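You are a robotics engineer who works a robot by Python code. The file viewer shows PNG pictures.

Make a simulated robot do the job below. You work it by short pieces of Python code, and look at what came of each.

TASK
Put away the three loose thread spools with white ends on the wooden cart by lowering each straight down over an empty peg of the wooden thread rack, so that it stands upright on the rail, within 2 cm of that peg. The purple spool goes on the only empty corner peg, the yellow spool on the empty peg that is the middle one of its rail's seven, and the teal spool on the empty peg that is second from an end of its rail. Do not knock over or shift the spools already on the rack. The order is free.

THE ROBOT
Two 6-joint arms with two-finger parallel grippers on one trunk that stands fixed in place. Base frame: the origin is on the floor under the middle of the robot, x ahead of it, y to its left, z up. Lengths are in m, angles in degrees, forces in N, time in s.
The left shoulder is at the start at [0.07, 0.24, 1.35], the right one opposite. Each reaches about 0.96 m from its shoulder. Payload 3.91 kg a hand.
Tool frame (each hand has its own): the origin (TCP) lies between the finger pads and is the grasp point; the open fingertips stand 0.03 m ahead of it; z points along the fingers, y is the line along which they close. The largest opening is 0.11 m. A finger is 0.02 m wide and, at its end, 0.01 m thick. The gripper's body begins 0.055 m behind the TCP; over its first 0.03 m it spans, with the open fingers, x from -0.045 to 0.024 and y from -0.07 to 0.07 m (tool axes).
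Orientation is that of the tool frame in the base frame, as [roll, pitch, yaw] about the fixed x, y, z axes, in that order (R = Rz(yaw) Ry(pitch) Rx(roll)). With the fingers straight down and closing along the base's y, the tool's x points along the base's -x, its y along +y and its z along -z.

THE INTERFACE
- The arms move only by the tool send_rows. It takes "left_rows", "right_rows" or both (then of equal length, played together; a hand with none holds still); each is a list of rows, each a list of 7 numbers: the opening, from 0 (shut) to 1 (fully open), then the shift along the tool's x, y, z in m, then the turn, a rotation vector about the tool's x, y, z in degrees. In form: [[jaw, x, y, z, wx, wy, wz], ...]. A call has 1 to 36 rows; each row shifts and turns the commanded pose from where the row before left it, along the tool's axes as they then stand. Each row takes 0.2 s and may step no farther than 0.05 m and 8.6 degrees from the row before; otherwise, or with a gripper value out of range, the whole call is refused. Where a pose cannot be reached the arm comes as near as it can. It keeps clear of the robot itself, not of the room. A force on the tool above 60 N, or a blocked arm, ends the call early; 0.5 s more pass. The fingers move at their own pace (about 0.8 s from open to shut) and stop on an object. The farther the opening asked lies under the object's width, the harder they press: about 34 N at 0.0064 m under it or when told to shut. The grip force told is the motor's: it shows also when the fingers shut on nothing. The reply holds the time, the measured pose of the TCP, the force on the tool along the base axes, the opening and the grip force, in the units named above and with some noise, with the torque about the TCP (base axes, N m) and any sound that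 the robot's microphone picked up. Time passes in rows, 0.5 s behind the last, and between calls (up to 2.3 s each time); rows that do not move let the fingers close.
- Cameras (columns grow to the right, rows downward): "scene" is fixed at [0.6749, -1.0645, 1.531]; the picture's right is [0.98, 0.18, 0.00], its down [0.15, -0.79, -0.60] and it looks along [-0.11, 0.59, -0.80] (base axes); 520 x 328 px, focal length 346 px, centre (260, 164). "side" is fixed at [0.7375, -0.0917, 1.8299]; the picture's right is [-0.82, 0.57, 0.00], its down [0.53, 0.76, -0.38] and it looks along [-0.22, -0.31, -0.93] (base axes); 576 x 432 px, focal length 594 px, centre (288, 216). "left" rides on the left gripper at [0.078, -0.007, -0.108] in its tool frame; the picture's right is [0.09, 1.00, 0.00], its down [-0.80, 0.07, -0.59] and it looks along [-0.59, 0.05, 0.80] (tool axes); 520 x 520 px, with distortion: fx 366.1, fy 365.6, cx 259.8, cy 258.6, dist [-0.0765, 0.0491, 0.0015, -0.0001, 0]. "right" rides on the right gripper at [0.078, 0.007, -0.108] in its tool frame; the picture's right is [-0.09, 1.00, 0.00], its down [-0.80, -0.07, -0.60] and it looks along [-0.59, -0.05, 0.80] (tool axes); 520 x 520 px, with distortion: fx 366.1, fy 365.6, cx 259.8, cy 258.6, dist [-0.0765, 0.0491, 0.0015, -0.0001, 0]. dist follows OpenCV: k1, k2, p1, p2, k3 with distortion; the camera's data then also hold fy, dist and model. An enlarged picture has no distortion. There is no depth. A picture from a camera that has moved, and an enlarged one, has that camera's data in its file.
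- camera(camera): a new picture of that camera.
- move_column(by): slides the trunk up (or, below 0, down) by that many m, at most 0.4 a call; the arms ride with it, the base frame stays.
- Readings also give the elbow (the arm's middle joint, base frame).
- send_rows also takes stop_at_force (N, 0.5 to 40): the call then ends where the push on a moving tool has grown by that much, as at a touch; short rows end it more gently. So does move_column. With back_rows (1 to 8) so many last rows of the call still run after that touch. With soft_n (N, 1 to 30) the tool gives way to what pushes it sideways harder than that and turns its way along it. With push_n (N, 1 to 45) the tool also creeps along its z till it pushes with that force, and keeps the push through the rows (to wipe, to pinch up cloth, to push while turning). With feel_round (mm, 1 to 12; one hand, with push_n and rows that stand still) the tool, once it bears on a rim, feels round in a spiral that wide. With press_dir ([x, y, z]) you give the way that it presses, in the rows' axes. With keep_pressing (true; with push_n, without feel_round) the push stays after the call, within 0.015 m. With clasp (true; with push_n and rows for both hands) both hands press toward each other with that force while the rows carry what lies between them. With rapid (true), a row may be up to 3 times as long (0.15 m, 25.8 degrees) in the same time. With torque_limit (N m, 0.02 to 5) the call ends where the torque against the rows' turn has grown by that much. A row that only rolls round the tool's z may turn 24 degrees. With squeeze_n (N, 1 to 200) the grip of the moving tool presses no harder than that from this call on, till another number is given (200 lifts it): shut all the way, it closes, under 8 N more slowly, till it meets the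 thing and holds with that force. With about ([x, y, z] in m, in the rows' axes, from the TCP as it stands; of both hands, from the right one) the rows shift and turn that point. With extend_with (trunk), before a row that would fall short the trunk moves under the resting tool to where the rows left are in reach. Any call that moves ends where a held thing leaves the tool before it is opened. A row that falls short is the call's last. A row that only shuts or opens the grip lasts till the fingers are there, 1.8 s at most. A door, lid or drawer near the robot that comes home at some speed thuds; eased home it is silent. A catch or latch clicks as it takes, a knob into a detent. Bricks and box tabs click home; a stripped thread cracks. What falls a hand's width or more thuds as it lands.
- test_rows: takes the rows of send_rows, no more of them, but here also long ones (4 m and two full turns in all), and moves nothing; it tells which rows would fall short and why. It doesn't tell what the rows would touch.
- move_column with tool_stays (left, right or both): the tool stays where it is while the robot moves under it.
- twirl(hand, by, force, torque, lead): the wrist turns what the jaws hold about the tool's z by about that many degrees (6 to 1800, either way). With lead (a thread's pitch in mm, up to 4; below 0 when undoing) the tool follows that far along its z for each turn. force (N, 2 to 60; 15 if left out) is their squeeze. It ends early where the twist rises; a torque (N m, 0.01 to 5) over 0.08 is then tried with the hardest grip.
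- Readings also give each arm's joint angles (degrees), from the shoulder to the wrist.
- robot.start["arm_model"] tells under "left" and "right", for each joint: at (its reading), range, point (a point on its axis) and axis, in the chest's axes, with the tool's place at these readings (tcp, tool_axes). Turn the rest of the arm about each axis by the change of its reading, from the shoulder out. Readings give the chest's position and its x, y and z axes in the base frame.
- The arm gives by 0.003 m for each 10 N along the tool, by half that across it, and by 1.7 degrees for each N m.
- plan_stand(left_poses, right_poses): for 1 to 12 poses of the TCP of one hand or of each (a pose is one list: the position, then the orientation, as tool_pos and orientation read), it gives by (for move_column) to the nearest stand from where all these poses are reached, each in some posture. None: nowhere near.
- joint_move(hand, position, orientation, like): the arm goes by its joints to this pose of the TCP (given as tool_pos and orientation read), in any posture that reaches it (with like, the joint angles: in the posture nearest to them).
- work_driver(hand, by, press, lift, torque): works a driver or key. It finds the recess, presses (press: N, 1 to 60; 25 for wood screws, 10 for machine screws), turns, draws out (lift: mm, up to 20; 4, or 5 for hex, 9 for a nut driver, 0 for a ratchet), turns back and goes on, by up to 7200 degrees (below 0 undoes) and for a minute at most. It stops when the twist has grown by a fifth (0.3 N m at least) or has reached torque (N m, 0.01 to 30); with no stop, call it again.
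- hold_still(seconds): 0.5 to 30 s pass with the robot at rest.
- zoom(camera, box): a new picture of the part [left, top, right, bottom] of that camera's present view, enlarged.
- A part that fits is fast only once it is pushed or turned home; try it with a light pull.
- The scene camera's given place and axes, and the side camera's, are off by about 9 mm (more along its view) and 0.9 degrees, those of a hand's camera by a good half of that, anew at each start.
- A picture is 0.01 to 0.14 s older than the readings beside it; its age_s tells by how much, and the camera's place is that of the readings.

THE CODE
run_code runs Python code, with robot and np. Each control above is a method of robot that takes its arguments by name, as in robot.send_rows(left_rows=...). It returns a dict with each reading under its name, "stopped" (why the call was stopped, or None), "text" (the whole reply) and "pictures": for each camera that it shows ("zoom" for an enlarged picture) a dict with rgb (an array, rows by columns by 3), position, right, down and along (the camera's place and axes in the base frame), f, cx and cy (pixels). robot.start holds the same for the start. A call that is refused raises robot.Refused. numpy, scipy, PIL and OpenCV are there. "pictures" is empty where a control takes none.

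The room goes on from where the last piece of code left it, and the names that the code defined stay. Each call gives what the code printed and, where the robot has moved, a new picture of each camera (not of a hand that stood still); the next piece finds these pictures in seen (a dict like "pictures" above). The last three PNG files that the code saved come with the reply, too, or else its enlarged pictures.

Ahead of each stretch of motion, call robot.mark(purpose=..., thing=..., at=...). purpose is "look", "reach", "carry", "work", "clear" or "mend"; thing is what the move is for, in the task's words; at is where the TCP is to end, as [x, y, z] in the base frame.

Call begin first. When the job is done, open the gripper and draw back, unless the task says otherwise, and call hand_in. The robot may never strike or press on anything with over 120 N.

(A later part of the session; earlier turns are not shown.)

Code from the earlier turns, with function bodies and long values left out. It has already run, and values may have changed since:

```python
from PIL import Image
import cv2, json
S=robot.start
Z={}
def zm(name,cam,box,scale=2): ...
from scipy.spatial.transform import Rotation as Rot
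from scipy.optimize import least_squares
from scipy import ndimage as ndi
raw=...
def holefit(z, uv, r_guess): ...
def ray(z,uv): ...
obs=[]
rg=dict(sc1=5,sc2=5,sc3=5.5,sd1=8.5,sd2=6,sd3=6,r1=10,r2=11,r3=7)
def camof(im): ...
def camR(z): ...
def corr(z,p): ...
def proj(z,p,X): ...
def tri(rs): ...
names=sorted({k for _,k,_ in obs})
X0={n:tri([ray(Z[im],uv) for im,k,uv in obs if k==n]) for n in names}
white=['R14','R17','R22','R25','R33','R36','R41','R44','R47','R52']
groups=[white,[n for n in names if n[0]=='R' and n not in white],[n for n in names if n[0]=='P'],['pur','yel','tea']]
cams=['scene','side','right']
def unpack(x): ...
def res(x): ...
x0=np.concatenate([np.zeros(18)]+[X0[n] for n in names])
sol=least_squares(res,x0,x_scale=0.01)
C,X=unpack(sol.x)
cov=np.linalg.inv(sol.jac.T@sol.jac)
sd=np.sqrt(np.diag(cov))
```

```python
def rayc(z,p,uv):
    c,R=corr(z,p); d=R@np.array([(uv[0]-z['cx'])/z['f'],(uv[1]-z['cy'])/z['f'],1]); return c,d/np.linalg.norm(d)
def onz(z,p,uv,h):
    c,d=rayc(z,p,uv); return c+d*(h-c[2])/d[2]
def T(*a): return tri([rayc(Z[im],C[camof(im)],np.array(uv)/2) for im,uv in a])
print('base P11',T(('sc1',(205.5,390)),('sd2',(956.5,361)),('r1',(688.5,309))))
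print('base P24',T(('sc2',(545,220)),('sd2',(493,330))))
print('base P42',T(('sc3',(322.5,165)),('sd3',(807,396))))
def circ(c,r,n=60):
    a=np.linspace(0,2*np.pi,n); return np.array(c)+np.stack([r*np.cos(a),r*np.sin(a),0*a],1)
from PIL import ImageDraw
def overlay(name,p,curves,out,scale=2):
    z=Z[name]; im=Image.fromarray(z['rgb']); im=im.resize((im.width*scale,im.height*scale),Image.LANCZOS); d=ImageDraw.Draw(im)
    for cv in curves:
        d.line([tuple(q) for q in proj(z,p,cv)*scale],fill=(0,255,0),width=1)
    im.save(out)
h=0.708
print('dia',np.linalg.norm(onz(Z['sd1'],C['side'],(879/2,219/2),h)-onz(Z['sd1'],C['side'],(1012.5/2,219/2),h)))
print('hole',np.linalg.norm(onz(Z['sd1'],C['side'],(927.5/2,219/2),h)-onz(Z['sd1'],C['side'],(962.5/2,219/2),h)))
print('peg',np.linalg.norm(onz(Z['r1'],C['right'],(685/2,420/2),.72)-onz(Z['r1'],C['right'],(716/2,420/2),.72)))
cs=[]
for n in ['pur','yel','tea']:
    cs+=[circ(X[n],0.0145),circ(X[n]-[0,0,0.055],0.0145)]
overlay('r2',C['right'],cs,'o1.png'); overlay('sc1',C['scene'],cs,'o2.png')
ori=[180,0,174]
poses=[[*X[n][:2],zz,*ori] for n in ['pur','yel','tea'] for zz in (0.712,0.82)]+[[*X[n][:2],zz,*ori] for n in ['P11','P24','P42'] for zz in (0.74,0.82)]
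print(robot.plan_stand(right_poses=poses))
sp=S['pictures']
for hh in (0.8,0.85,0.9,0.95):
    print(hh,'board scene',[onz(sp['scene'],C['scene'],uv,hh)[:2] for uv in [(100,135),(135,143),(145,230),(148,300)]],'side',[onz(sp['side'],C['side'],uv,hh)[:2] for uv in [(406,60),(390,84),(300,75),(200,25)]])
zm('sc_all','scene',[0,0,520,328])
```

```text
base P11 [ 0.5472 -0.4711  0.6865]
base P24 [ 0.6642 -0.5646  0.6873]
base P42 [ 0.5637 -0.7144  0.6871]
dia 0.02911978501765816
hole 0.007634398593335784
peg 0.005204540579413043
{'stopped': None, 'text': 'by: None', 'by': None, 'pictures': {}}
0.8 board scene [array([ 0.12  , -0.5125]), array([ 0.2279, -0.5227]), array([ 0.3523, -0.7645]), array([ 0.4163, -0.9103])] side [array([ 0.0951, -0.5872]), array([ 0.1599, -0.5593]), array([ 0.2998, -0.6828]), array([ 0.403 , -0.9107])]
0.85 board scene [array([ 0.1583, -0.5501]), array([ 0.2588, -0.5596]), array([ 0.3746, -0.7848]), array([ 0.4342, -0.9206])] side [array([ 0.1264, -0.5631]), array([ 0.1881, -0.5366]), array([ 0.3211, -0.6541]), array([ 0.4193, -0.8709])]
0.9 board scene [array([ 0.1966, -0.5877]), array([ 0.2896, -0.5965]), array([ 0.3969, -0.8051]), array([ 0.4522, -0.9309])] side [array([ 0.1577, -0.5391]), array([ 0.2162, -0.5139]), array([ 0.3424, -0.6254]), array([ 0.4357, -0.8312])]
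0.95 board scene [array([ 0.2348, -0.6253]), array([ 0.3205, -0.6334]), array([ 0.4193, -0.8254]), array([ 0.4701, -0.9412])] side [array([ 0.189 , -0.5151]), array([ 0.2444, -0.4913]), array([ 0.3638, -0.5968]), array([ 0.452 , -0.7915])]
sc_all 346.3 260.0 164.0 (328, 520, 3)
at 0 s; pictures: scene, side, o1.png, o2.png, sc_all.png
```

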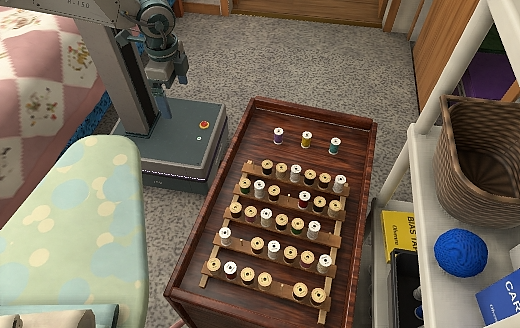

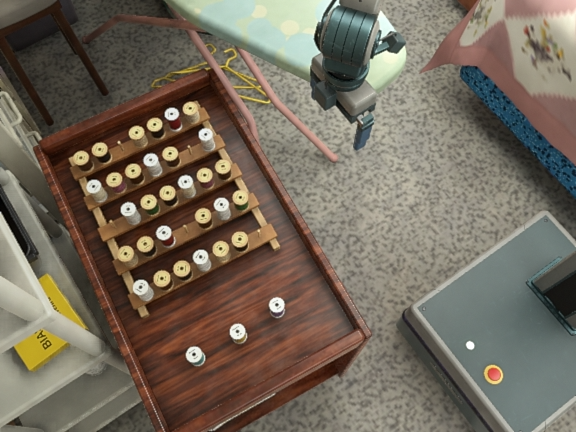

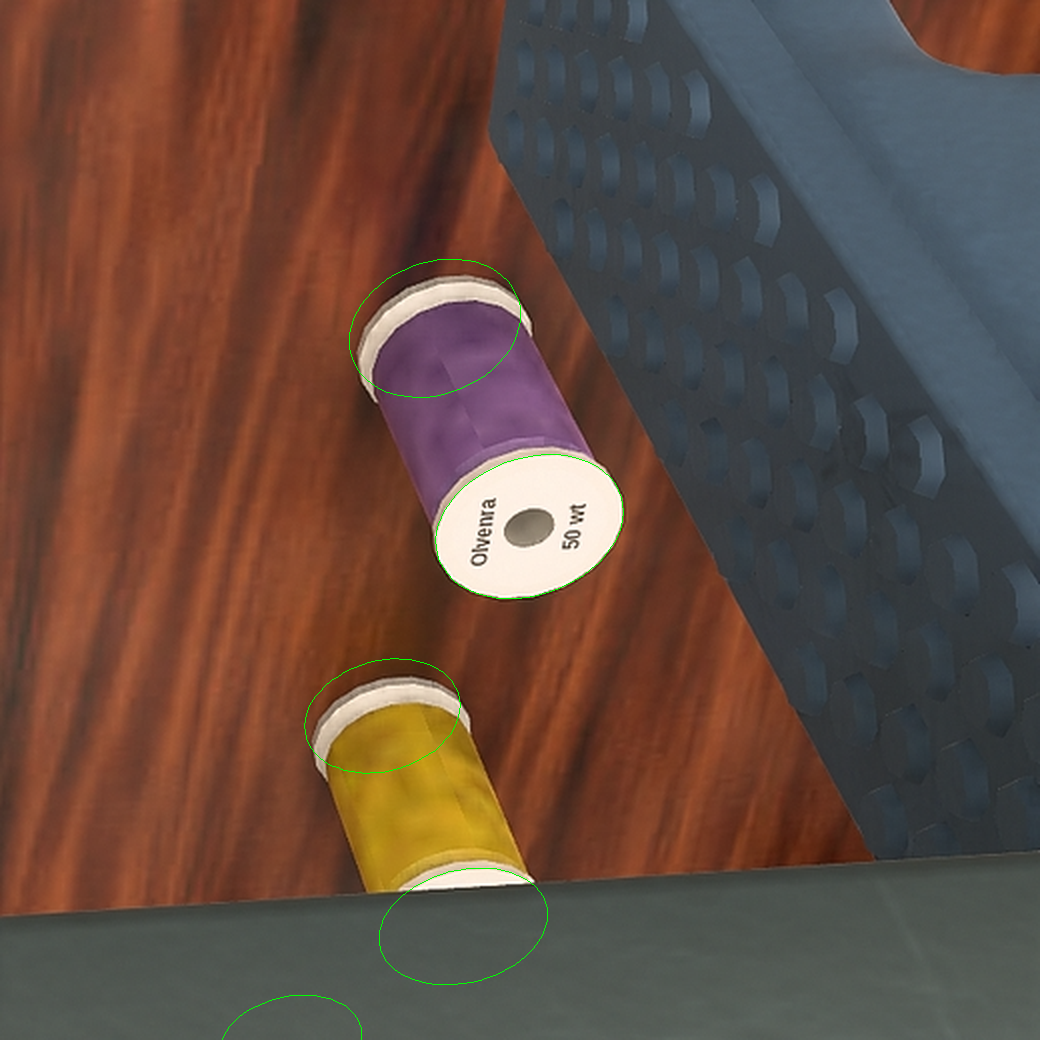

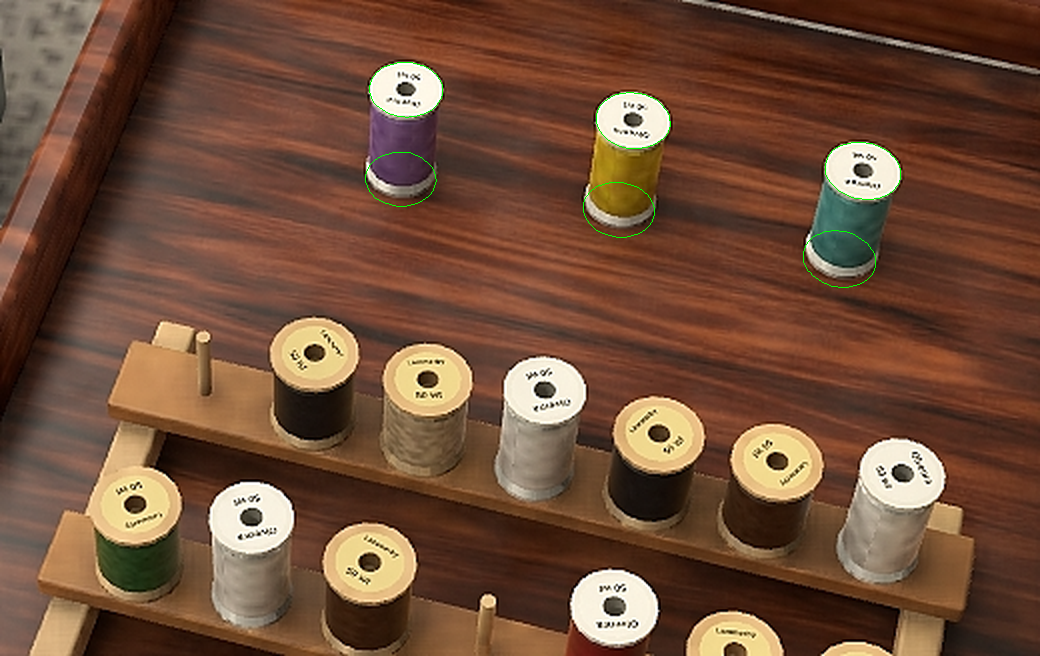

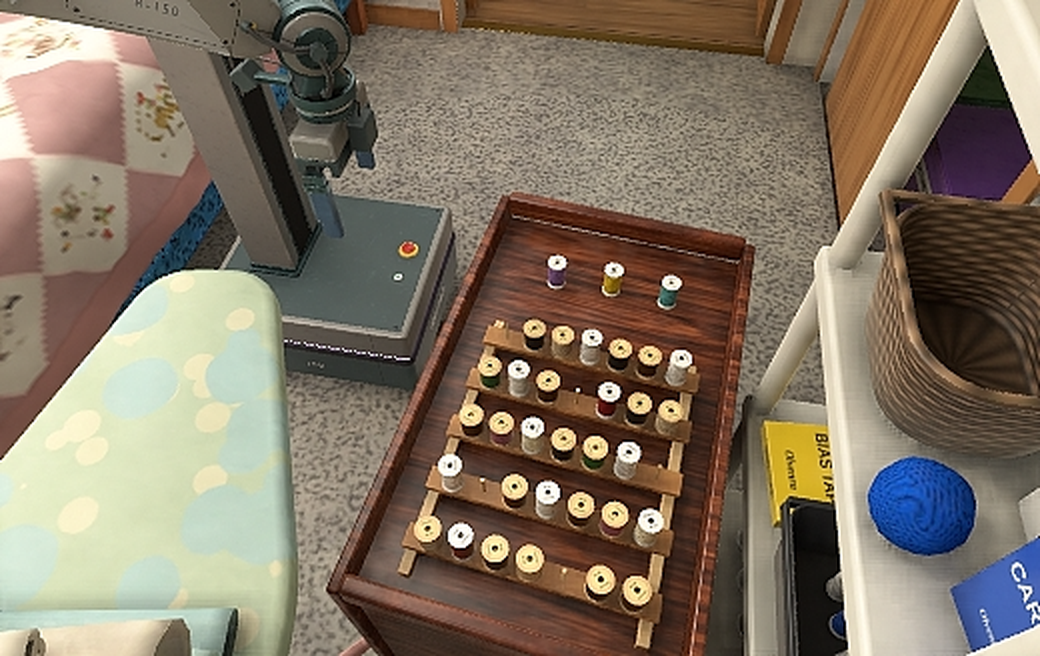

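```python
for p in poses: print(np.array(p),robot.plan_stand(right_poses=[p])['by'])
AM=S['arm_model']['right']
def fk(q,AM=AM):
    R=np.eye(3);t=np.zeros(3);pts=[]
    for i in range(7):
        a=np.array(AM['axis'][i]);p=np.array(AM['point'][i])
        pts.append(R@p+t)
        if np.linalg.norm(a)<.5: continue
        Ri=Rot.from_rotvec(a/np.linalg.norm(a)*np.radians(q[i]-AM['at'][i])).as_matrix()
        t=R@(p-Ri@p)+t; R=R@Ri
    return R@np.array(AM['tcp'])+t, R@np.array(AM['tool_axes']).T, np.array(pts)
def Rrpy(o): return Rot.from_euler('xyz',o,degrees=True).as_matrix()
chest0=np.array(S['chest position'])
def ik(P,R,dz,q0,AM=AM):
    idx=[0,1,3,4,5,6]; lo=np.array(AM['range'])[idx,0]; hi=np.array(AM['range'])[idx,1]
    def f(x):
        q=np.zeros(7);q[idx]=x
        p,r,_=fk(q,AM)
        return np.concatenate([(p+chest0+[0,0,dz]-P)*1000,np.degrees(Rot.from_matrix(r@R.T).as_rotvec())*10])
    s=least_squares(f,np.clip(np.array(q0)[idx],lo+.1,hi-.1),bounds=(lo,hi))
    q=np.zeros(7);q[idx]=s.x
    return q,np.linalg.norm(s.fun),fk(q,AM)[2][3]+chest0+[0,0,dz]
np.set_printoptions(precision=3,suppress=True,linewidth=160)
for dz in (-0.15,-0.2,-0.25,-0.3,-0.35):
    print(dz)
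    for p in poses:
        q,e,el=ik(np.array(p[:3]),Rrpy(p[3:]),dz,[10,60,0,70,70,-70,30])
        print('  ',np.array(p[:3]),q.round(0),round(e,1),el)
```

```text
[  0.601   -0.3283   0.712  180.       0.     174.    ] -0.2
[  0.601   -0.3283   0.82   180.       0.     174.    ] -0.1
[  0.691   -0.3285   0.712  180.       0.     174.    ] -0.3
[  0.691   -0.3285   0.82   180.       0.     174.    ] -0.1
[  0.7809  -0.3385   0.712  180.       0.     174.    ] -0.4
[  0.7809  -0.3385   0.82   180.       0.     174.    ] -0.3
[  0.5474  -0.471    0.74   180.       0.     174.    ] -0.1
[  0.5474  -0.471    0.82   180.       0.     174.    ] -0.1
[  0.6641  -0.5637   0.74   180.       0.     174.    ] -0.4
[  0.6641  -0.5637   0.82   180.       0.     174.    ] -0.3
[  0.5639  -0.7141   0.74   180.       0.     174.    ] -0.4
[  0.5639  -0.7141   0.82   180.       0.     174.    ] -0.3
-0.15
   [ 0.601 -0.328  0.712] [  23.   10.    0.   80.   10. -104.    4.] 0.0 [ 0.247 -0.314  0.837]
   [ 0.601 -0.328  0.82 ] [  27.   12.    0.   88.   12. -115.    6.] 20.8 [ 0.274 -0.326  0.854]
   [ 0.691 -0.328  0.712] [ 37.   8.   0.  58.   7. -95.   2.] 0.0 [ 0.332 -0.299  0.889]
   [ 0.691 -0.328  0.82 ] [  40.    9.    0.   70.    8. -110.    3.] 0.0 [ 0.347 -0.306  0.904]
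   [ 0.781 -0.338  0.712] [ 64.   7.   0.   6.   3. -70.  -2.] 5.3 [ 0.446 -0.292  1.042]
   [ 0.781 -0.338  0.82 ] [ 57.   8.   0.  38.   4. -95.  -0.] 0.0 [ 0.423 -0.297  0.997]
   [ 0.547 -0.471  0.74 ] [  17.   30.    0.   85.   30. -103.    4.] 0.0 [ 0.193 -0.446  0.867]
   [ 0.547 -0.471  0.82 ] [  20.   34.    0.   92.   34. -112.    7.] 0.0 [ 0.208 -0.468  0.888]
   [ 0.664 -0.564  0.74 ] [ 42.  28.   0.  45.  21. -90. -14.] 0.0 [ 0.328 -0.435  0.946]
   [ 0.664 -0.564  0.82 ] [  43.   31.    0.   55.   22. -101.  -11.] 0.0 [ 0.326 -0.45   0.957]
   [ 0.564 -0.714  0.74 ] [ 36.  43.   0.  41.  34. -86. -25.] 0.0 [ 0.263 -0.52   0.969]
   [ 0.564 -0.714  0.82 ] [ 35.  47.   0.  52.  37. -97. -21.] 0.0 [ 0.249 -0.54   0.984]
-0.2
   [ 0.601 -0.328  0.712] [  25.   11.    0.   86.   11. -111.    5.] 0.0 [ 0.257 -0.32   0.793]
   [ 0.601 -0.328  0.82 ] [  30.   13.    0.   87.   13. -115.    5.] 58.9 [ 0.291 -0.332  0.816]
   [ 0.691 -0.328  0.712] [  38.    9.    0.   64.    7. -103.    2.] 0.0 [ 0.336 -0.302  0.843]
   [ 0.691 -0.328  0.82 ] [  43.   10.    0.   72.    8. -115.    3.] 7.9 [ 0.362 -0.308  0.869]
   [ 0.781 -0.338  0.712] [ 58.   8.   0.  26.   4. -85.  -1.] 0.0 [ 0.427 -0.295  0.954]
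   [ 0.781 -0.338  0.82 ] [  58.    8.    0.   43.    4. -102.   -0.] 0.0 [ 0.427 -0.299  0.955]
   [ 0.547 -0.471  0.74 ] [  19.   32.    0.   90.   33. -109.    6.] 0.0 [ 0.201 -0.46   0.829]
   [ 0.547 -0.471  0.82 ] [  22.   37.    0.   95.   39. -115.   10.] 17.6 [ 0.211 -0.488  0.855]
   [ 0.664 -0.564  0.74 ] [ 42.  30.   0.  52.  22. -98. -12.] 0.0 [ 0.325 -0.445  0.901]
   [ 0.664 -0.564  0.82 ] [  45.   32.    0.   59.   23. -107.  -11.] 0.0 [ 0.332 -0.457  0.919]
   [ 0.564 -0.714  0.74 ] [ 35.  46.   0.  49.  36. -93. -22.] 0.0 [ 0.252 -0.533  0.927]
   [ 0.564 -0.714  0.82 ] [  37.   49.    0.   56.   38. -102.  -19.] 0.0 [ 0.249 -0.55   0.949]
-0.25
   [ 0.601 -0.328  0.712] [  27.   12.    0.   88.   12. -115.    6.] 14.6 [ 0.272 -0.325  0.753]
   [ 0.601 -0.328  0.82 ] [  34.   14.    0.   85.   14. -115.    5.] 95.9 [ 0.311 -0.337  0.782]
   [ 0.691 -0.328  0.712] [  40.    9.    0.   69.    7. -109.    3.] 0.0 [ 0.345 -0.305  0.802]
   [ 0.691 -0.328  0.82 ] [  48.   10.    0.   68.    7. -115.    2.] 39.6 [ 0.385 -0.308  0.845]
   [ 0.781 -0.338  0.712] [ 57.   8.   0.  36.   4. -94.  -0.] 0.0 [ 0.423 -0.297  0.897]
   [ 0.781 -0.338  0.82 ] [  61.    8.    0.   47.    4. -108.   -0.] 0.0 [ 0.434 -0.3    0.919]
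   [ 0.547 -0.471  0.74 ] [  21.   35.    0.   94.   36. -115.    8.] 0.0 [ 0.213 -0.473  0.794]
   [ 0.547 -0.471  0.82 ] [  21.   43.    0.   99.   47. -115.   13.] 46.4 [ 0.199 -0.521  0.829]
   [ 0.664 -0.564  0.74 ] [  44.   31.    0.   57.   23. -104.  -11.] 0.0 [ 0.328 -0.453  0.861]
   [ 0.664 -0.564  0.82 ] [  48.   33.    0.   62.   23. -113.  -10.] 0.0 [ 0.341 -0.462  0.886]
   [ 0.564 -0.714  0.74 ] [ 36.  48.   0.  54.  38. -99. -20.] 0.0 [ 0.248 -0.545  0.89 ]
   [ 0.564 -0.714  0.82 ] [  40.   51.    0.   59.   38. -108.  -19.] 0.0 [ 0.253 -0.558  0.915]
-0.3
   [ 0.601 -0.328  0.712] [  30.   13.    0.   87.   13. -115.    6.] 52.9 [ 0.288 -0.331  0.714]
   [ 0.601 -0.328  0.82 ] [  39.   14.    0.   81.   13. -115.    4.] 131.3 [ 0.337 -0.338  0.754]
   [ 0.691 -0.328  0.712] [  42.    9.    0.   72.    8. -115.    3.] 2.7 [ 0.359 -0.308  0.766]
   [ 0.691 -0.328  0.82 ] [  54.    9.    0.   62.    6. -115.    1.] 68.0 [ 0.41  -0.307  0.83 ]
   [ 0.781 -0.338  0.712] [  58.    8.    0.   43.    4. -101.   -0.] 0.0 [ 0.426 -0.299  0.853]
   [ 0.781 -0.338  0.82 ] [  64.    9.    0.   49.    4. -113.   -0.] 0.0 [ 0.443 -0.301  0.889]
   [ 0.547 -0.471  0.74 ] [  22.   39.    0.   97.   42. -115.   11.] 29.7 [ 0.207 -0.5    0.763]
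   [ 0.547 -0.471  0.82 ] [  21.   51.    0.  104.   57. -115.   19.] 69.5 [ 0.181 -0.559  0.816]
   [ 0.664 -0.564  0.74 ] [  46.   32.    0.   60.   23. -110.  -10.] 0.0 [ 0.335 -0.459  0.826]
   [ 0.664 -0.564  0.82 ] [  53.   33.    0.   59.   21. -115.  -12.] 18.5 [ 0.36  -0.462  0.861]
   [ 0.564 -0.714  0.74 ] [  38.   50.    0.   58.   38. -104.  -19.] 0.0 [ 0.25  -0.554  0.855]
   [ 0.564 -0.714  0.82 ] [  44.   52.    0.   61.   38. -113.  -19.] 0.0 [ 0.263 -0.562  0.883]
-0.35
   [ 0.601 -0.328  0.712] [  33.   14.    0.   85.   14. -115.    5.] 90.1 [ 0.307 -0.336  0.679]
   [ 0.601 -0.328  0.82 ] [  46.   13.    0.   74.   11. -115.    2.] 164.1 [ 0.375 -0.332  0.74 ]
   [ 0.691 -0.328  0.712] [  47.   10.    0.   69.    7. -115.    2.] 34.7 [ 0.381 -0.308  0.74 ]
   [ 0.691 -0.328  0.82 ] [  62.    9.    0.   54.    5. -115.    0.] 91.8 [ 0.438 -0.305  0.828]
   [ 0.781 -0.338  0.712] [  60.    8.    0.   46.    4. -107.   -0.] 0.0 [ 0.433 -0.3    0.817]
   [ 0.781 -0.338  0.82 ] [  69.    8.    0.   46.    3. -115.   -0.] 8.3 [ 0.456 -0.301  0.873]
   [ 0.547 -0.471  0.74 ] [  21.   46.    0.  101.   51. -115.   15.] 56.3 [ 0.192 -0.536  0.743]
   [ 0.547 -0.471  0.82 ] [  21.   58.    0.  108.   67. -115.   24.] 87.8 [ 0.167 -0.59   0.808]
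   [ 0.664 -0.564  0.74 ] [  50.   33.    0.   62.   23. -115.  -10.] 1.2 [ 0.346 -0.463  0.794]
   [ 0.664 -0.564  0.82 ] [  61.   32.    0.   51.   17. -115.  -15.] 43.1 [ 0.386 -0.456  0.852]
   [ 0.564 -0.714  0.74 ] [  42.   51.    0.   60.   38. -110.  -19.] 0.0 [ 0.256 -0.56   0.822]
   [ 0.564 -0.714  0.82 ] [  50.   52.    0.   58.   35. -115.  -21.] 22.0 [ 0.278 -0.562  0.852]
at 0 s; pictures: scene, side
```

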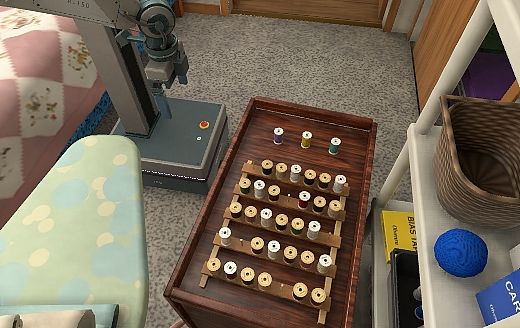

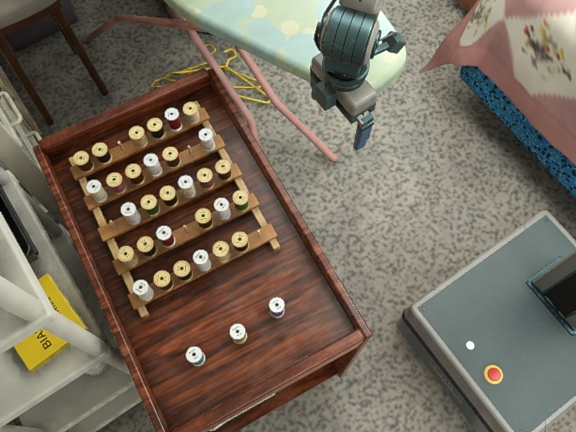

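```python
np.set_printoptions(precision=4,suppress=True,linewidth=160)
last=S
def pose(r=None):
    r=r or last
    return np.array(r['right_tool_pos']),Rrpy(r['right_orientation'])
def show(r):
    for k in ['stopped','t','right_tool_pos','right_orientation','right_contact_force','right_ft_torque','right_gripper_width','right_gripper_force','right_joint angles','right_elbow','chest position','left_tool_pos']:
        print(k,r.get(k))
    for k in r:
        if 'sound' in k or 'mean' in k: print(k,r[k])
def smoothpath(pts,rad=0.03):
    pts=[np.array(p,float) for p in pts]; out=[pts[0]]
    for i in range(1,len(pts)-1):
        a,b,c=pts[i-1],pts[i],pts[i+1]
        ra=min(rad,np.linalg.norm(b-a)*.5); rc=min(rad,np.linalg.norm(c-b)*.5)
        p0=b+(a-b)/np.linalg.norm(a-b)*ra; p2=b+(c-b)/np.linalg.norm(c-b)*rc
        out+=[(1-t)**2*p0+2*t*(1-t)*b+t*t*p2 for t in np.linspace(0,1,15)]
    out.append(pts[-1]); return np.array(out)
def mkrows(wps,R1,jaw,v=0.035,rad=0.03,jaw0=None,n=None,start=None):
    P0,R0=start or pose()
    path=smoothpath([P0]+list(wps),rad); s=np.r_[0,np.cumsum(np.linalg.norm(np.diff(path,axis=0),axis=1))]
    n=n or max(3,int(np.ceil(s[-1]/v))+2)
    w=np.minimum(1,np.minimum(np.arange(1,n+1),np.arange(n,0,-1))/3.); u=np.cumsum(w)/w.sum()
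    rv=np.zeros(3) if R1 is None else Rot.from_matrix(R0.T@R1).as_rotvec()
    rows=[];Pp,Rp=P0,R0
    for t in u:
        P=np.array([np.interp(t*s[-1],s,path[:,i]) for i in range(3)]); R=R0@Rot.from_rotvec(rv*t).as_matrix()
        j=jaw if jaw0 is None else jaw0+(jaw-jaw0)*t
        rows.append([float(j),*map(float,Rp.T@(P-Pp)),*map(float,np.degrees(Rot.from_matrix(Rp.T@R).as_rotvec()))]); Pp,Rp=P,R
    return rows
RG=Rrpy([180,0,174])
tgt=np.array([X['pur'][0],X['pur'][1],0.895])
rows=mkrows([[0.52,-0.40,0.915],tgt],RG,0.46,jaw0=1.0,rad=0.08)
print(np.array(rows)); print(robot.test_rows(right_rows=rows)['text'])
zm('b1','scene',[0,120,200,246]); zm('b2','side',[160,0,420,195])
```

```text
[[ 0.98   -0.0091  0.0051  0.0037  0.0068 -0.0115  0.2222]
 [ 0.94   -0.0182  0.0102  0.0074  0.0136 -0.023   0.4444]
 [ 0.88   -0.0272  0.0155  0.0111  0.0205 -0.0345  0.6666]
 [ 0.82   -0.027   0.0158  0.0111  0.0205 -0.0345  0.6666]
 [ 0.76   -0.0268  0.0164  0.011   0.0205 -0.0345  0.6666]
 [ 0.7    -0.0262  0.0178  0.0102  0.0205 -0.0345  0.6666]
 [ 0.64   -0.0253  0.0195  0.0091  0.0205 -0.0345  0.6666]
 [ 0.58   -0.0241  0.0215  0.0077  0.0205 -0.0345  0.6666]
 [ 0.52   -0.0227  0.0234  0.0062  0.0205 -0.0345  0.6666]
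 [ 0.48   -0.0149  0.0159  0.004   0.0136 -0.023   0.4444]
 [ 0.46   -0.0074  0.008   0.002   0.0068 -0.0115  0.2222]]
every row is in reach
b1 900.4 676.0 114.6 (328, 520, 3)
b2 1314.7 283.6 478.5 (432, 576, 3)
at 0 s; pictures: scene, side, b1.png, b2.png
```

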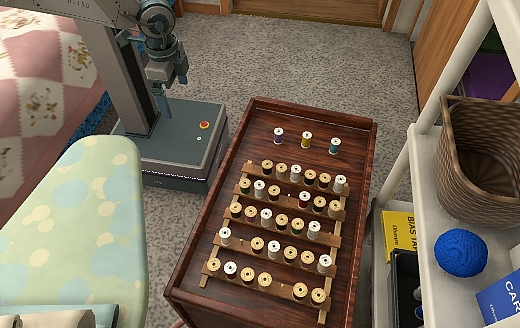

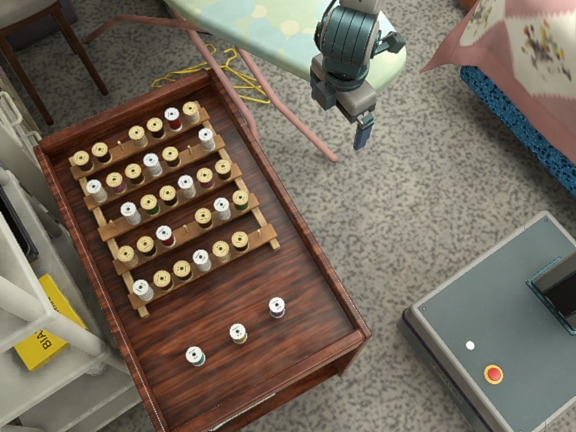

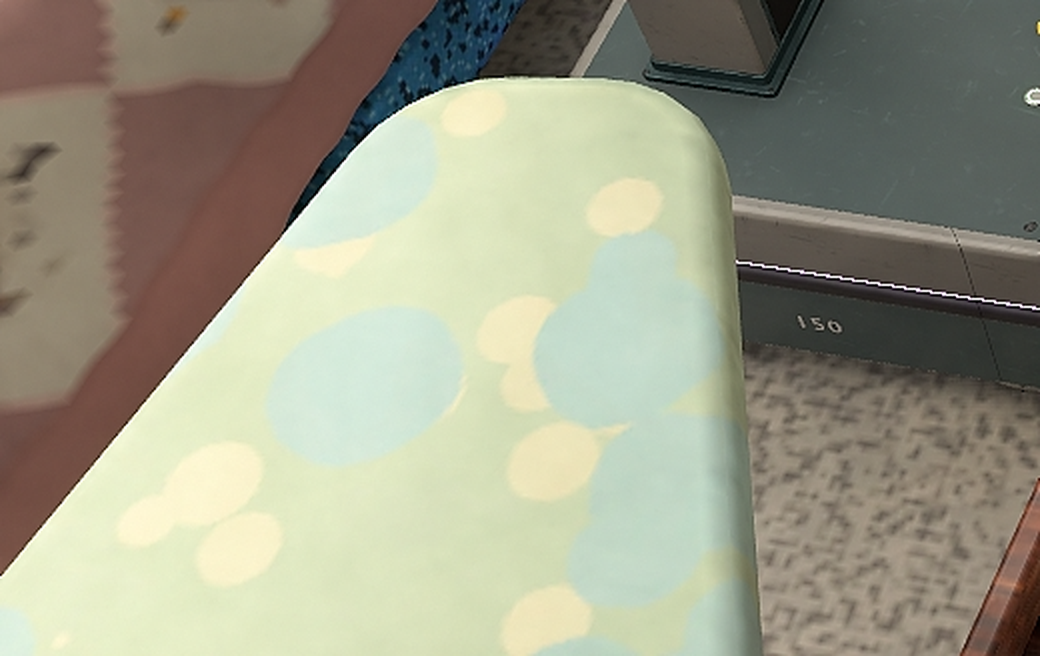

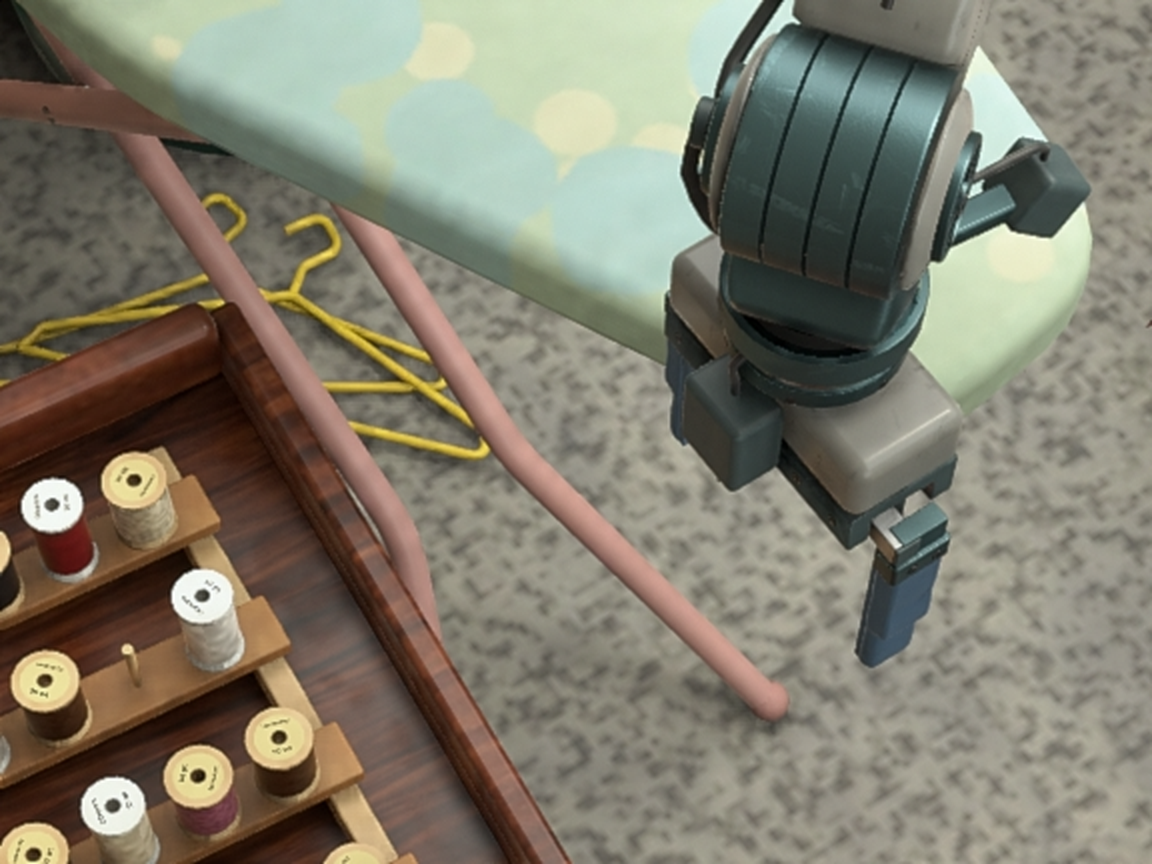

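```python
for a,b in [((554,461),(576,121)),((545,622),(439,50)),((474,112),(1020,255))]:
    print(tri([rayc(Z['b1'],C['scene'],np.array(a)/2),rayc(Z['b2'],C['side'],np.array(b)/2)]))
zm('f0','right',[60,150,480,350])
robot.mark(purpose='reach',thing='purple spool',at=[0.601,-0.328,0.70])
last=robot.send_rows(right_rows=rows); show(last)
POSE={'r':pose(S),'a':pose()}
zm('a0','right',[0,0,520,520])
```

```text
[ 0.2756 -0.7549  0.8591]
[ 0.3047 -0.8241  0.8598]
[ 0.1536 -0.5813  0.8591]
f0 441.8 246.9 271.0 (520, 520, 3)
stopped None
t 3.6
right_tool_pos [0.5987, -0.3286, 0.8952]
right_orientation [-179.8, 0.0, 173.8]
right_contact_force [1.2, 0.6, -0.8]
right_ft_torque [0.02, -0.03, -0.02]
right_gripper_width 0.0501
right_gripper_force 0.0
right_joint angles [23.5, 11.0, 0.0, 85.8, 10.6, -109.2, 5.3]
right_elbow [0.2483, -0.3161, 0.9868]
chest position [0.0058, -0.0001, 1.3473]
left_tool_pos [0.725, 0.2392, 0.9765]
a0 355.7 259.7 259.4 (520, 520, 3)
at 4 s; pictures: scene, right, side, f0.png, a0.png
```

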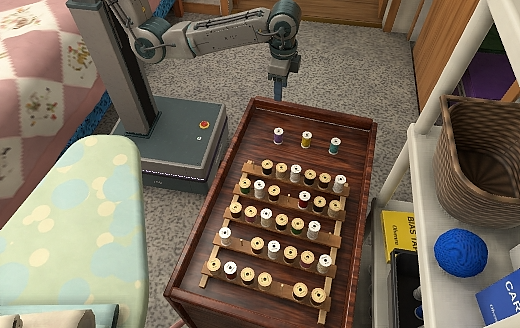

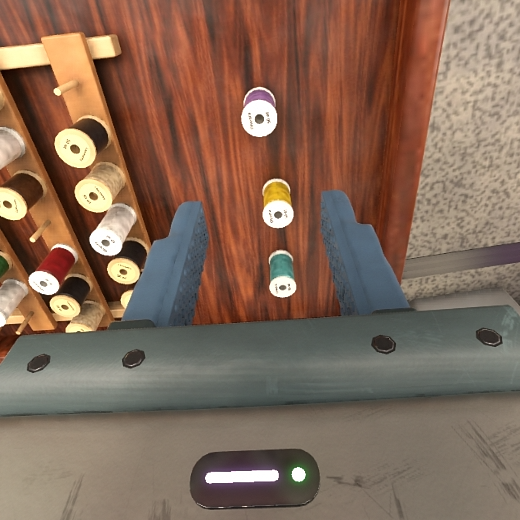

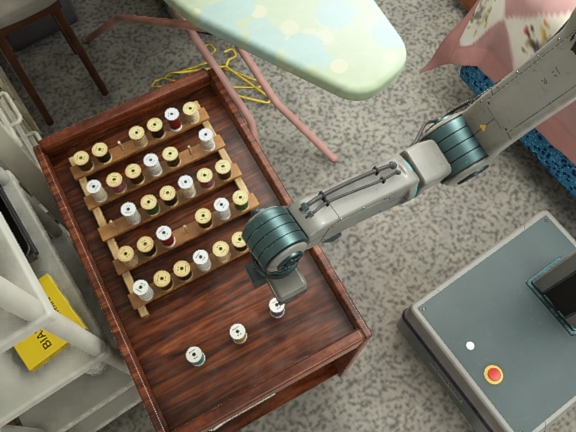

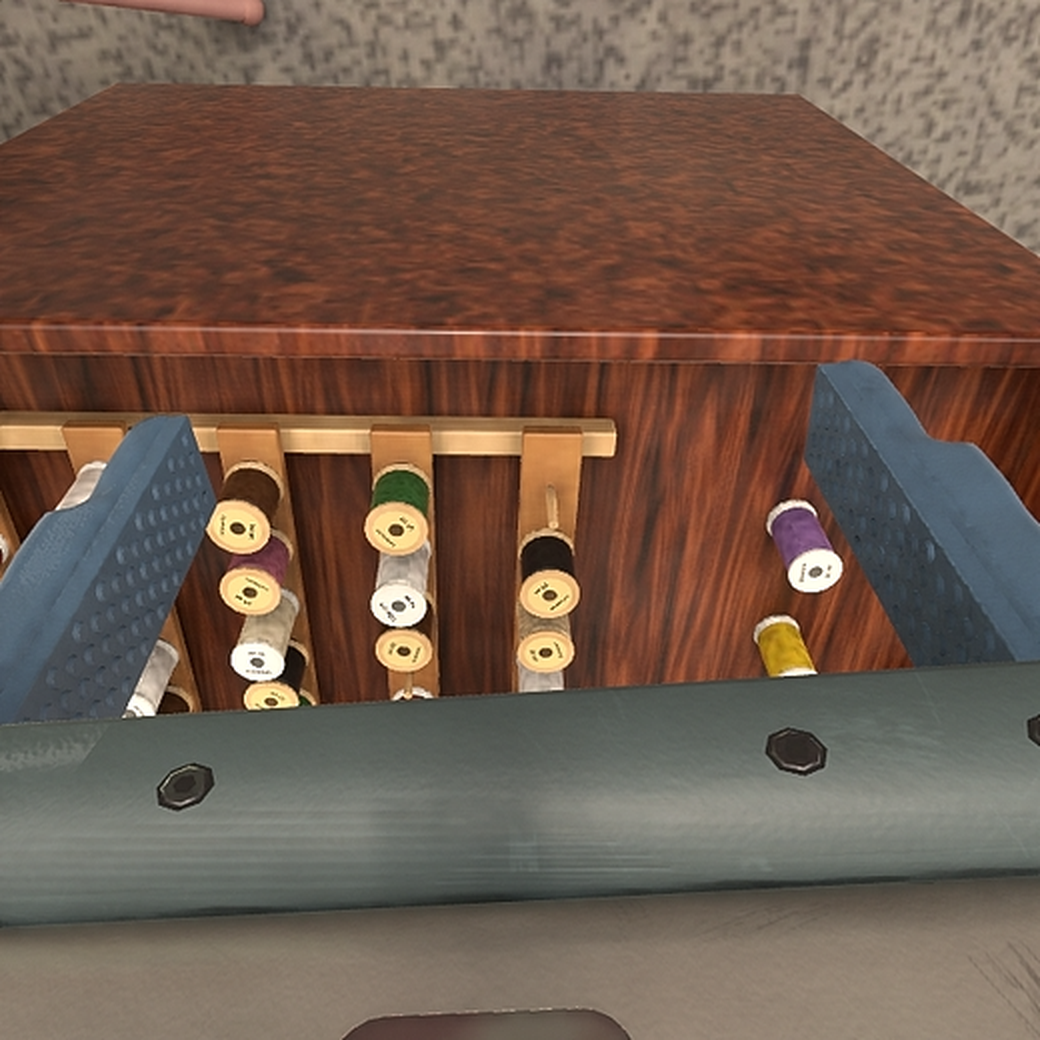

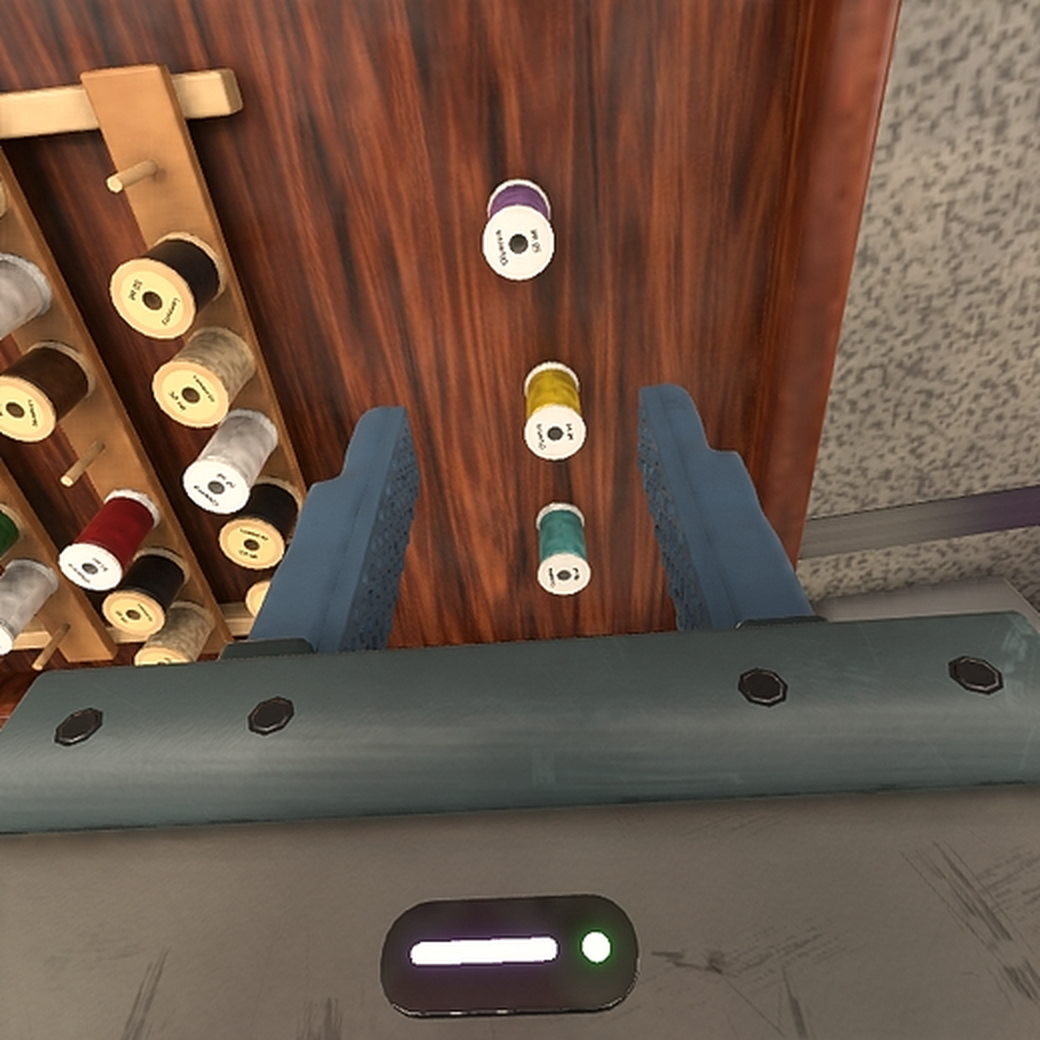

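```python
Kd=np.array([[366.1,0,259.8],[0,365.6,258.6],[0,0,1]]);Dd=np.array([-0.0765,0.0491,0.0015,-0.0001,0])
def rawpx(z,uv):
    q=np.array([[(uv[0]-z['cx'])/z['f'],(uv[1]-z['cy'])/z['f'],1.]])
    return cv2.projectPoints(q,np.zeros(3),np.zeros(3),Kd,Dd)[0].ravel()
def holefit2(z,p,Xc,uv0=None,r=0.0038,span=0.45):
    g=z['rgb'].astype(float)[...,:2].mean(2)
    c0=proj(z,p,Xc); e=proj(z,p,circ(Xc,r,49)[:-1])-c0
    c=c0.copy() if uv0 is None else np.array(uv0,float)
    for it in range(3):
        pts=[]
        for d in e:
            rs=np.arange(1-span,1+span,0.01); xy=c+rs[:,None]*d
            v=ndi.map_coordinates(g,[xy[:,1]-.5,xy[:,0]-.5],order=1)
            k=np.argmax(ndi.gaussian_filter1d(v,4,order=1,mode='nearest')); pts.append(xy[k])
        pts=np.array(pts); tn=np.roll(e,-1,0)-np.roll(e,1,0); nn=np.c_[tn[:,1],-tn[:,0]]; nn/=np.linalg.norm(nn,axis=1)[:,None]
        s=least_squares(lambda x:((pts-x[:2]-x[2]*e)*nn).sum(1),[*c,1],loss='soft_l1',f_scale=0.5); c=s.x[:2]
    return c,s.x[2],np.sqrt(np.mean(s.fun**2))/np.linalg.norm(e,axis=1).mean()
HO={}   # hand observations: view -> list of (name, normalised xy)
HZ={}
def norm(z,uv): return np.array([(uv[0]-z['cx'])/z['f'],(uv[1]-z['cy'])/z['f']])
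HO['r']=[(k,norm(Z[im],uv)) for im,k,uv in obs if im[0]=='r']; HZ['r']=Z['r1']
fobs=[o for o in obs if o[0][0]=='s']
def measure(view,full,guess,half=45):
    zf=Z[full]; out=[]; tiles=[]
    for k,uv in guess.items():
        uv=np.array(uv)/2; n0=norm(zf,uv); u,v=rawpx(zf,uv)
        u=int(np.clip(u,half,520-half)); v=int(np.clip(v,half,520-half))
        z=robot.zoom(camera='right',box=[u-half,v-half,u+half,v+half])['pictures']['zoom']
        uv0=n0*z['f']+[z['cx'],z['cy']]
        c,sc,rms=holefit2(z,C['right'],X[k],uv0)
        ok=rms<0.04
        print(k,((norm(z,c)-n0)*zf['f']*2).round(1),round(sc,3),round(rms,3),ok)
        if ok: out.append((k,norm(z,c)))
    HO[view]=out; HZ[view]=zf
measure('a','a0',dict(pur=(518.5,243),yel=(555,433),tea=(564,575),R12=(152,300),R13=(190,395),R14=(216,487),R15=(251.5,544),R23=(17,410),R25=(90,568),R26=(133,615)))
zm('fa','right',[170,160,360,350])
```

```text
pur [-0.   0.8] 1.029 0.007 True
yel [0.1 0.6] 1.029 0.008 True
tea [0.1 0.2] 1.026 0.008 True
R12 [0.5 0.6] 1.031 0.006 True
R13 [0.9 0.2] 1.031 0.006 True
R14 [0.2 0.5] 1.026 0.006 True
R15 [0.1 0.8] 1.029 0.008 True
R23 [-1.7 -0. ] 1.029 0.008 True
R25 [-0.   0.5] 1.024 0.009 True
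R26 [ 0.4 -0.4] 1.026 0.01 True
fa 990.4 245.5 270.3 (520, 520, 3)
at 4 s; pictures: fa.png
```

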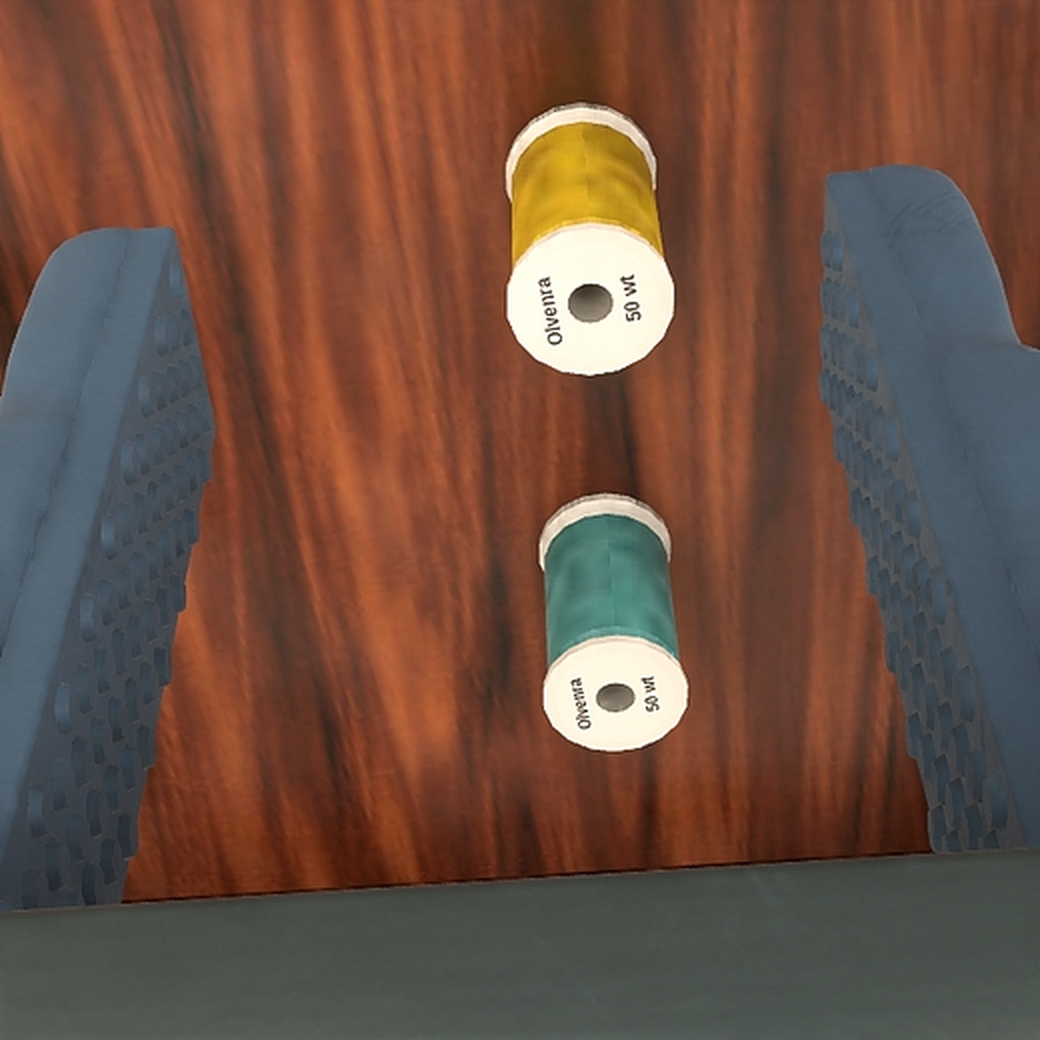

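```python
# nominal camera in tool frame
def camintool(z,ps):
    P,R=ps; return R.T@(z['position']-P), R.T@camR(z)
ct=[camintool(HZ[v],POSE[v]) for v in POSE]
for c in ct: print(c[0],Rot.from_matrix(c[1]).as_rotvec(degrees=True))
CT0=np.mean([c[0] for c in ct],0); CR0=Rot.from_matrix([c[1] for c in ct]).mean().as_matrix()
FO=[('fa',.0501,1,-1,(174,228)),('fa',.0501,-1,-1,(215,428)),('fa',.0501,1,1,(826,174)),
    ('f0',.11,1,-1,(190,417)),('f0',.11,-1,-1,(216,503)),('f0',.11,1,1,(817,365)),('f0',.11,-1,1,(805,460)),
    ('r3',.11,1,-1,(706,201)),('r3',.11,-1,-1,(764,378)),('r2',.11,-1,1,(489,131))]
def BA(verbose=True):
    global C,X,VP
    views=list(HO); nv=len(views); nn=len(names); o=18+3*nn
    def res2(x):
        Cc,Xx=unpack(x); r=[]
        cc={c:corr(Z[i],Cc[c]) for c,i in (('scene','sc1'),('side','sd1'))}
        for im,k,uv in fobs:
            c,R=cc[camof(im)]; q=(Xx[k]-c)@R; z=Z[im]
            r+=list((q[:2]/q[2]-norm(z,uv))*z['f']/0.25)
        for j,v in enumerate(views):
            c,R=corr(HZ[v],Cc['right']+x[o+6*j:o+6*j+6])
            for k,n in HO[v]:
                q=(Xx[k]-c)@R; r+=list((q[:2]/q[2]-n)/0.0003)
            r+=list(x[o+6*j:o+6*j+3]/0.0005)+list(x[o+6*j+3:o+6*j+6]/np.radians(.1))
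        p=Cc['right']; c=CT0+CR0@p[:3]; R=CR0@Rot.from_rotvec(p[3:]).as_matrix(); w,zt=x[-2:]
        for im,op,sx,sy,uv in FO:
            q=(np.array([sx*w/2,sy*op/2,zt])-c)@R; r+=list((q[:2]/q[2]-norm(Z[im],np.array(uv)/2))/0.002)
        r+=[(w-.02)/.002,(zt-.03)/.001]
        for c in cams:
            s=0.55 if c=='right' else 1
            r+=list(Cc[c][:3]/(np.array([.005,.005,.008])*s))+list(Cc[c][3:]/(np.radians(.55)*s))
        for g in groups:
            zz=np.array([Xx[n][2] for n in g]); r+=list((zz-zz.mean())/0.0002)
        return np.array(r)
    x0=np.concatenate([C[c] for c in cams]+[X[n] for n in names]+[np.zeros(6*nv),[.02,.03]])
    s=least_squares(res2,x0,x_scale=0.01)
    C,X=unpack(s.x); VP={v:s.x[o+6*j:o+6*j+6] for j,v in enumerate(views)}
    sd=np.sqrt(np.diag(np.linalg.inv(s.jac.T@s.jac)))
    print('rms',np.sqrt(np.mean(s.fun**2)),'finger',s.x[-2:])
    for i,c in enumerate(cams): print(c,C[c][:3],np.degrees(C[c][3:]),sd[6*i:6*i+3],np.degrees(sd[6*i+3:6*i+6]))
    for v in views: print(v,VP[v][:3],np.degrees(VP[v][3:]))
    for n in ['pur','yel','tea','P11','P24','P42','R14']:
        i=names.index(n); print(n,X[n],sd[18+3*i:21+3*i])
    print('pitch',np.linalg.norm(X['R51']-X['R57'])/6)
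BA()
last=robot.move_column(by=-0.12); show(last)
```

```text
[ 0.079   0.0085 -0.1087] [-27.7237 -30.3347  91.4099]
[ 0.0769  0.0067 -0.1083] [-27.6673 -30.0033  91.501 ]
rms 0.3611693661960495 finger [0.0187 0.0299]
scene [0.0024 0.0018 0.0022] [-0.5494 -0.0062  0.3964] [0.0017 0.0015 0.0023] [0.0613 0.0844 0.095 ]
side [-0.0053 -0.0004  0.0022] [-0.0195  0.03   -0.0582] [0.0018 0.0016 0.0026] [0.0682 0.0845 0.1003]
right [-0.0018 -0.0013 -0.0017] [-0.2324 -0.1514  0.1509] [0.0003 0.0006 0.0008] [0.0935 0.0991 0.0842]
r [-0.0006 -0.0003  0.0007] [ 0.0579 -0.0187  0.1078]
a [ 0.0006  0.0002 -0.0008] [-0.0771  0.0005  0.0042]
pur [ 0.602  -0.3314  0.7065] [0.0007 0.0005 0.0015]
yel [ 0.6921 -0.3318  0.7063] [0.0009 0.0006 0.0015]
tea [ 0.782  -0.342   0.7064] [0.0011 0.0007 0.0014]
P11 [ 0.5481 -0.474   0.7183] [0.0006 0.0005 0.0014]
P24 [ 0.6646 -0.5671  0.7186] [0.0009 0.0007 0.0014]
P42 [ 0.5639 -0.7173  0.7186] [0.0009 0.001  0.0014]
R14 [ 0.6733 -0.4876  0.7343] [0.0009 0.0006 0.0014]
pitch 0.042033054928686954
stopped None
t 5.8
right_tool_pos [0.5982, -0.3288, 0.7766]
right_orientation [-179.8, 0.1, 173.8]
right_contact_force [0.6, -0.4, 0.6]
right_ft_torque [0.03, -0.01, -0.03]
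right_gripper_width 0.0501
right_gripper_force 0.0
right_joint angles [23.5, 11.1, 0.0, 85.9, 10.7, -109.3, 5.3]
right_elbow [0.2472, -0.3178, 0.8668]
chest position [0.0048, 0.0002, 1.2286]
left_tool_pos [0.7238, 0.2401, 0.8579]
at 6 s; pictures: scene, right, left, side
```

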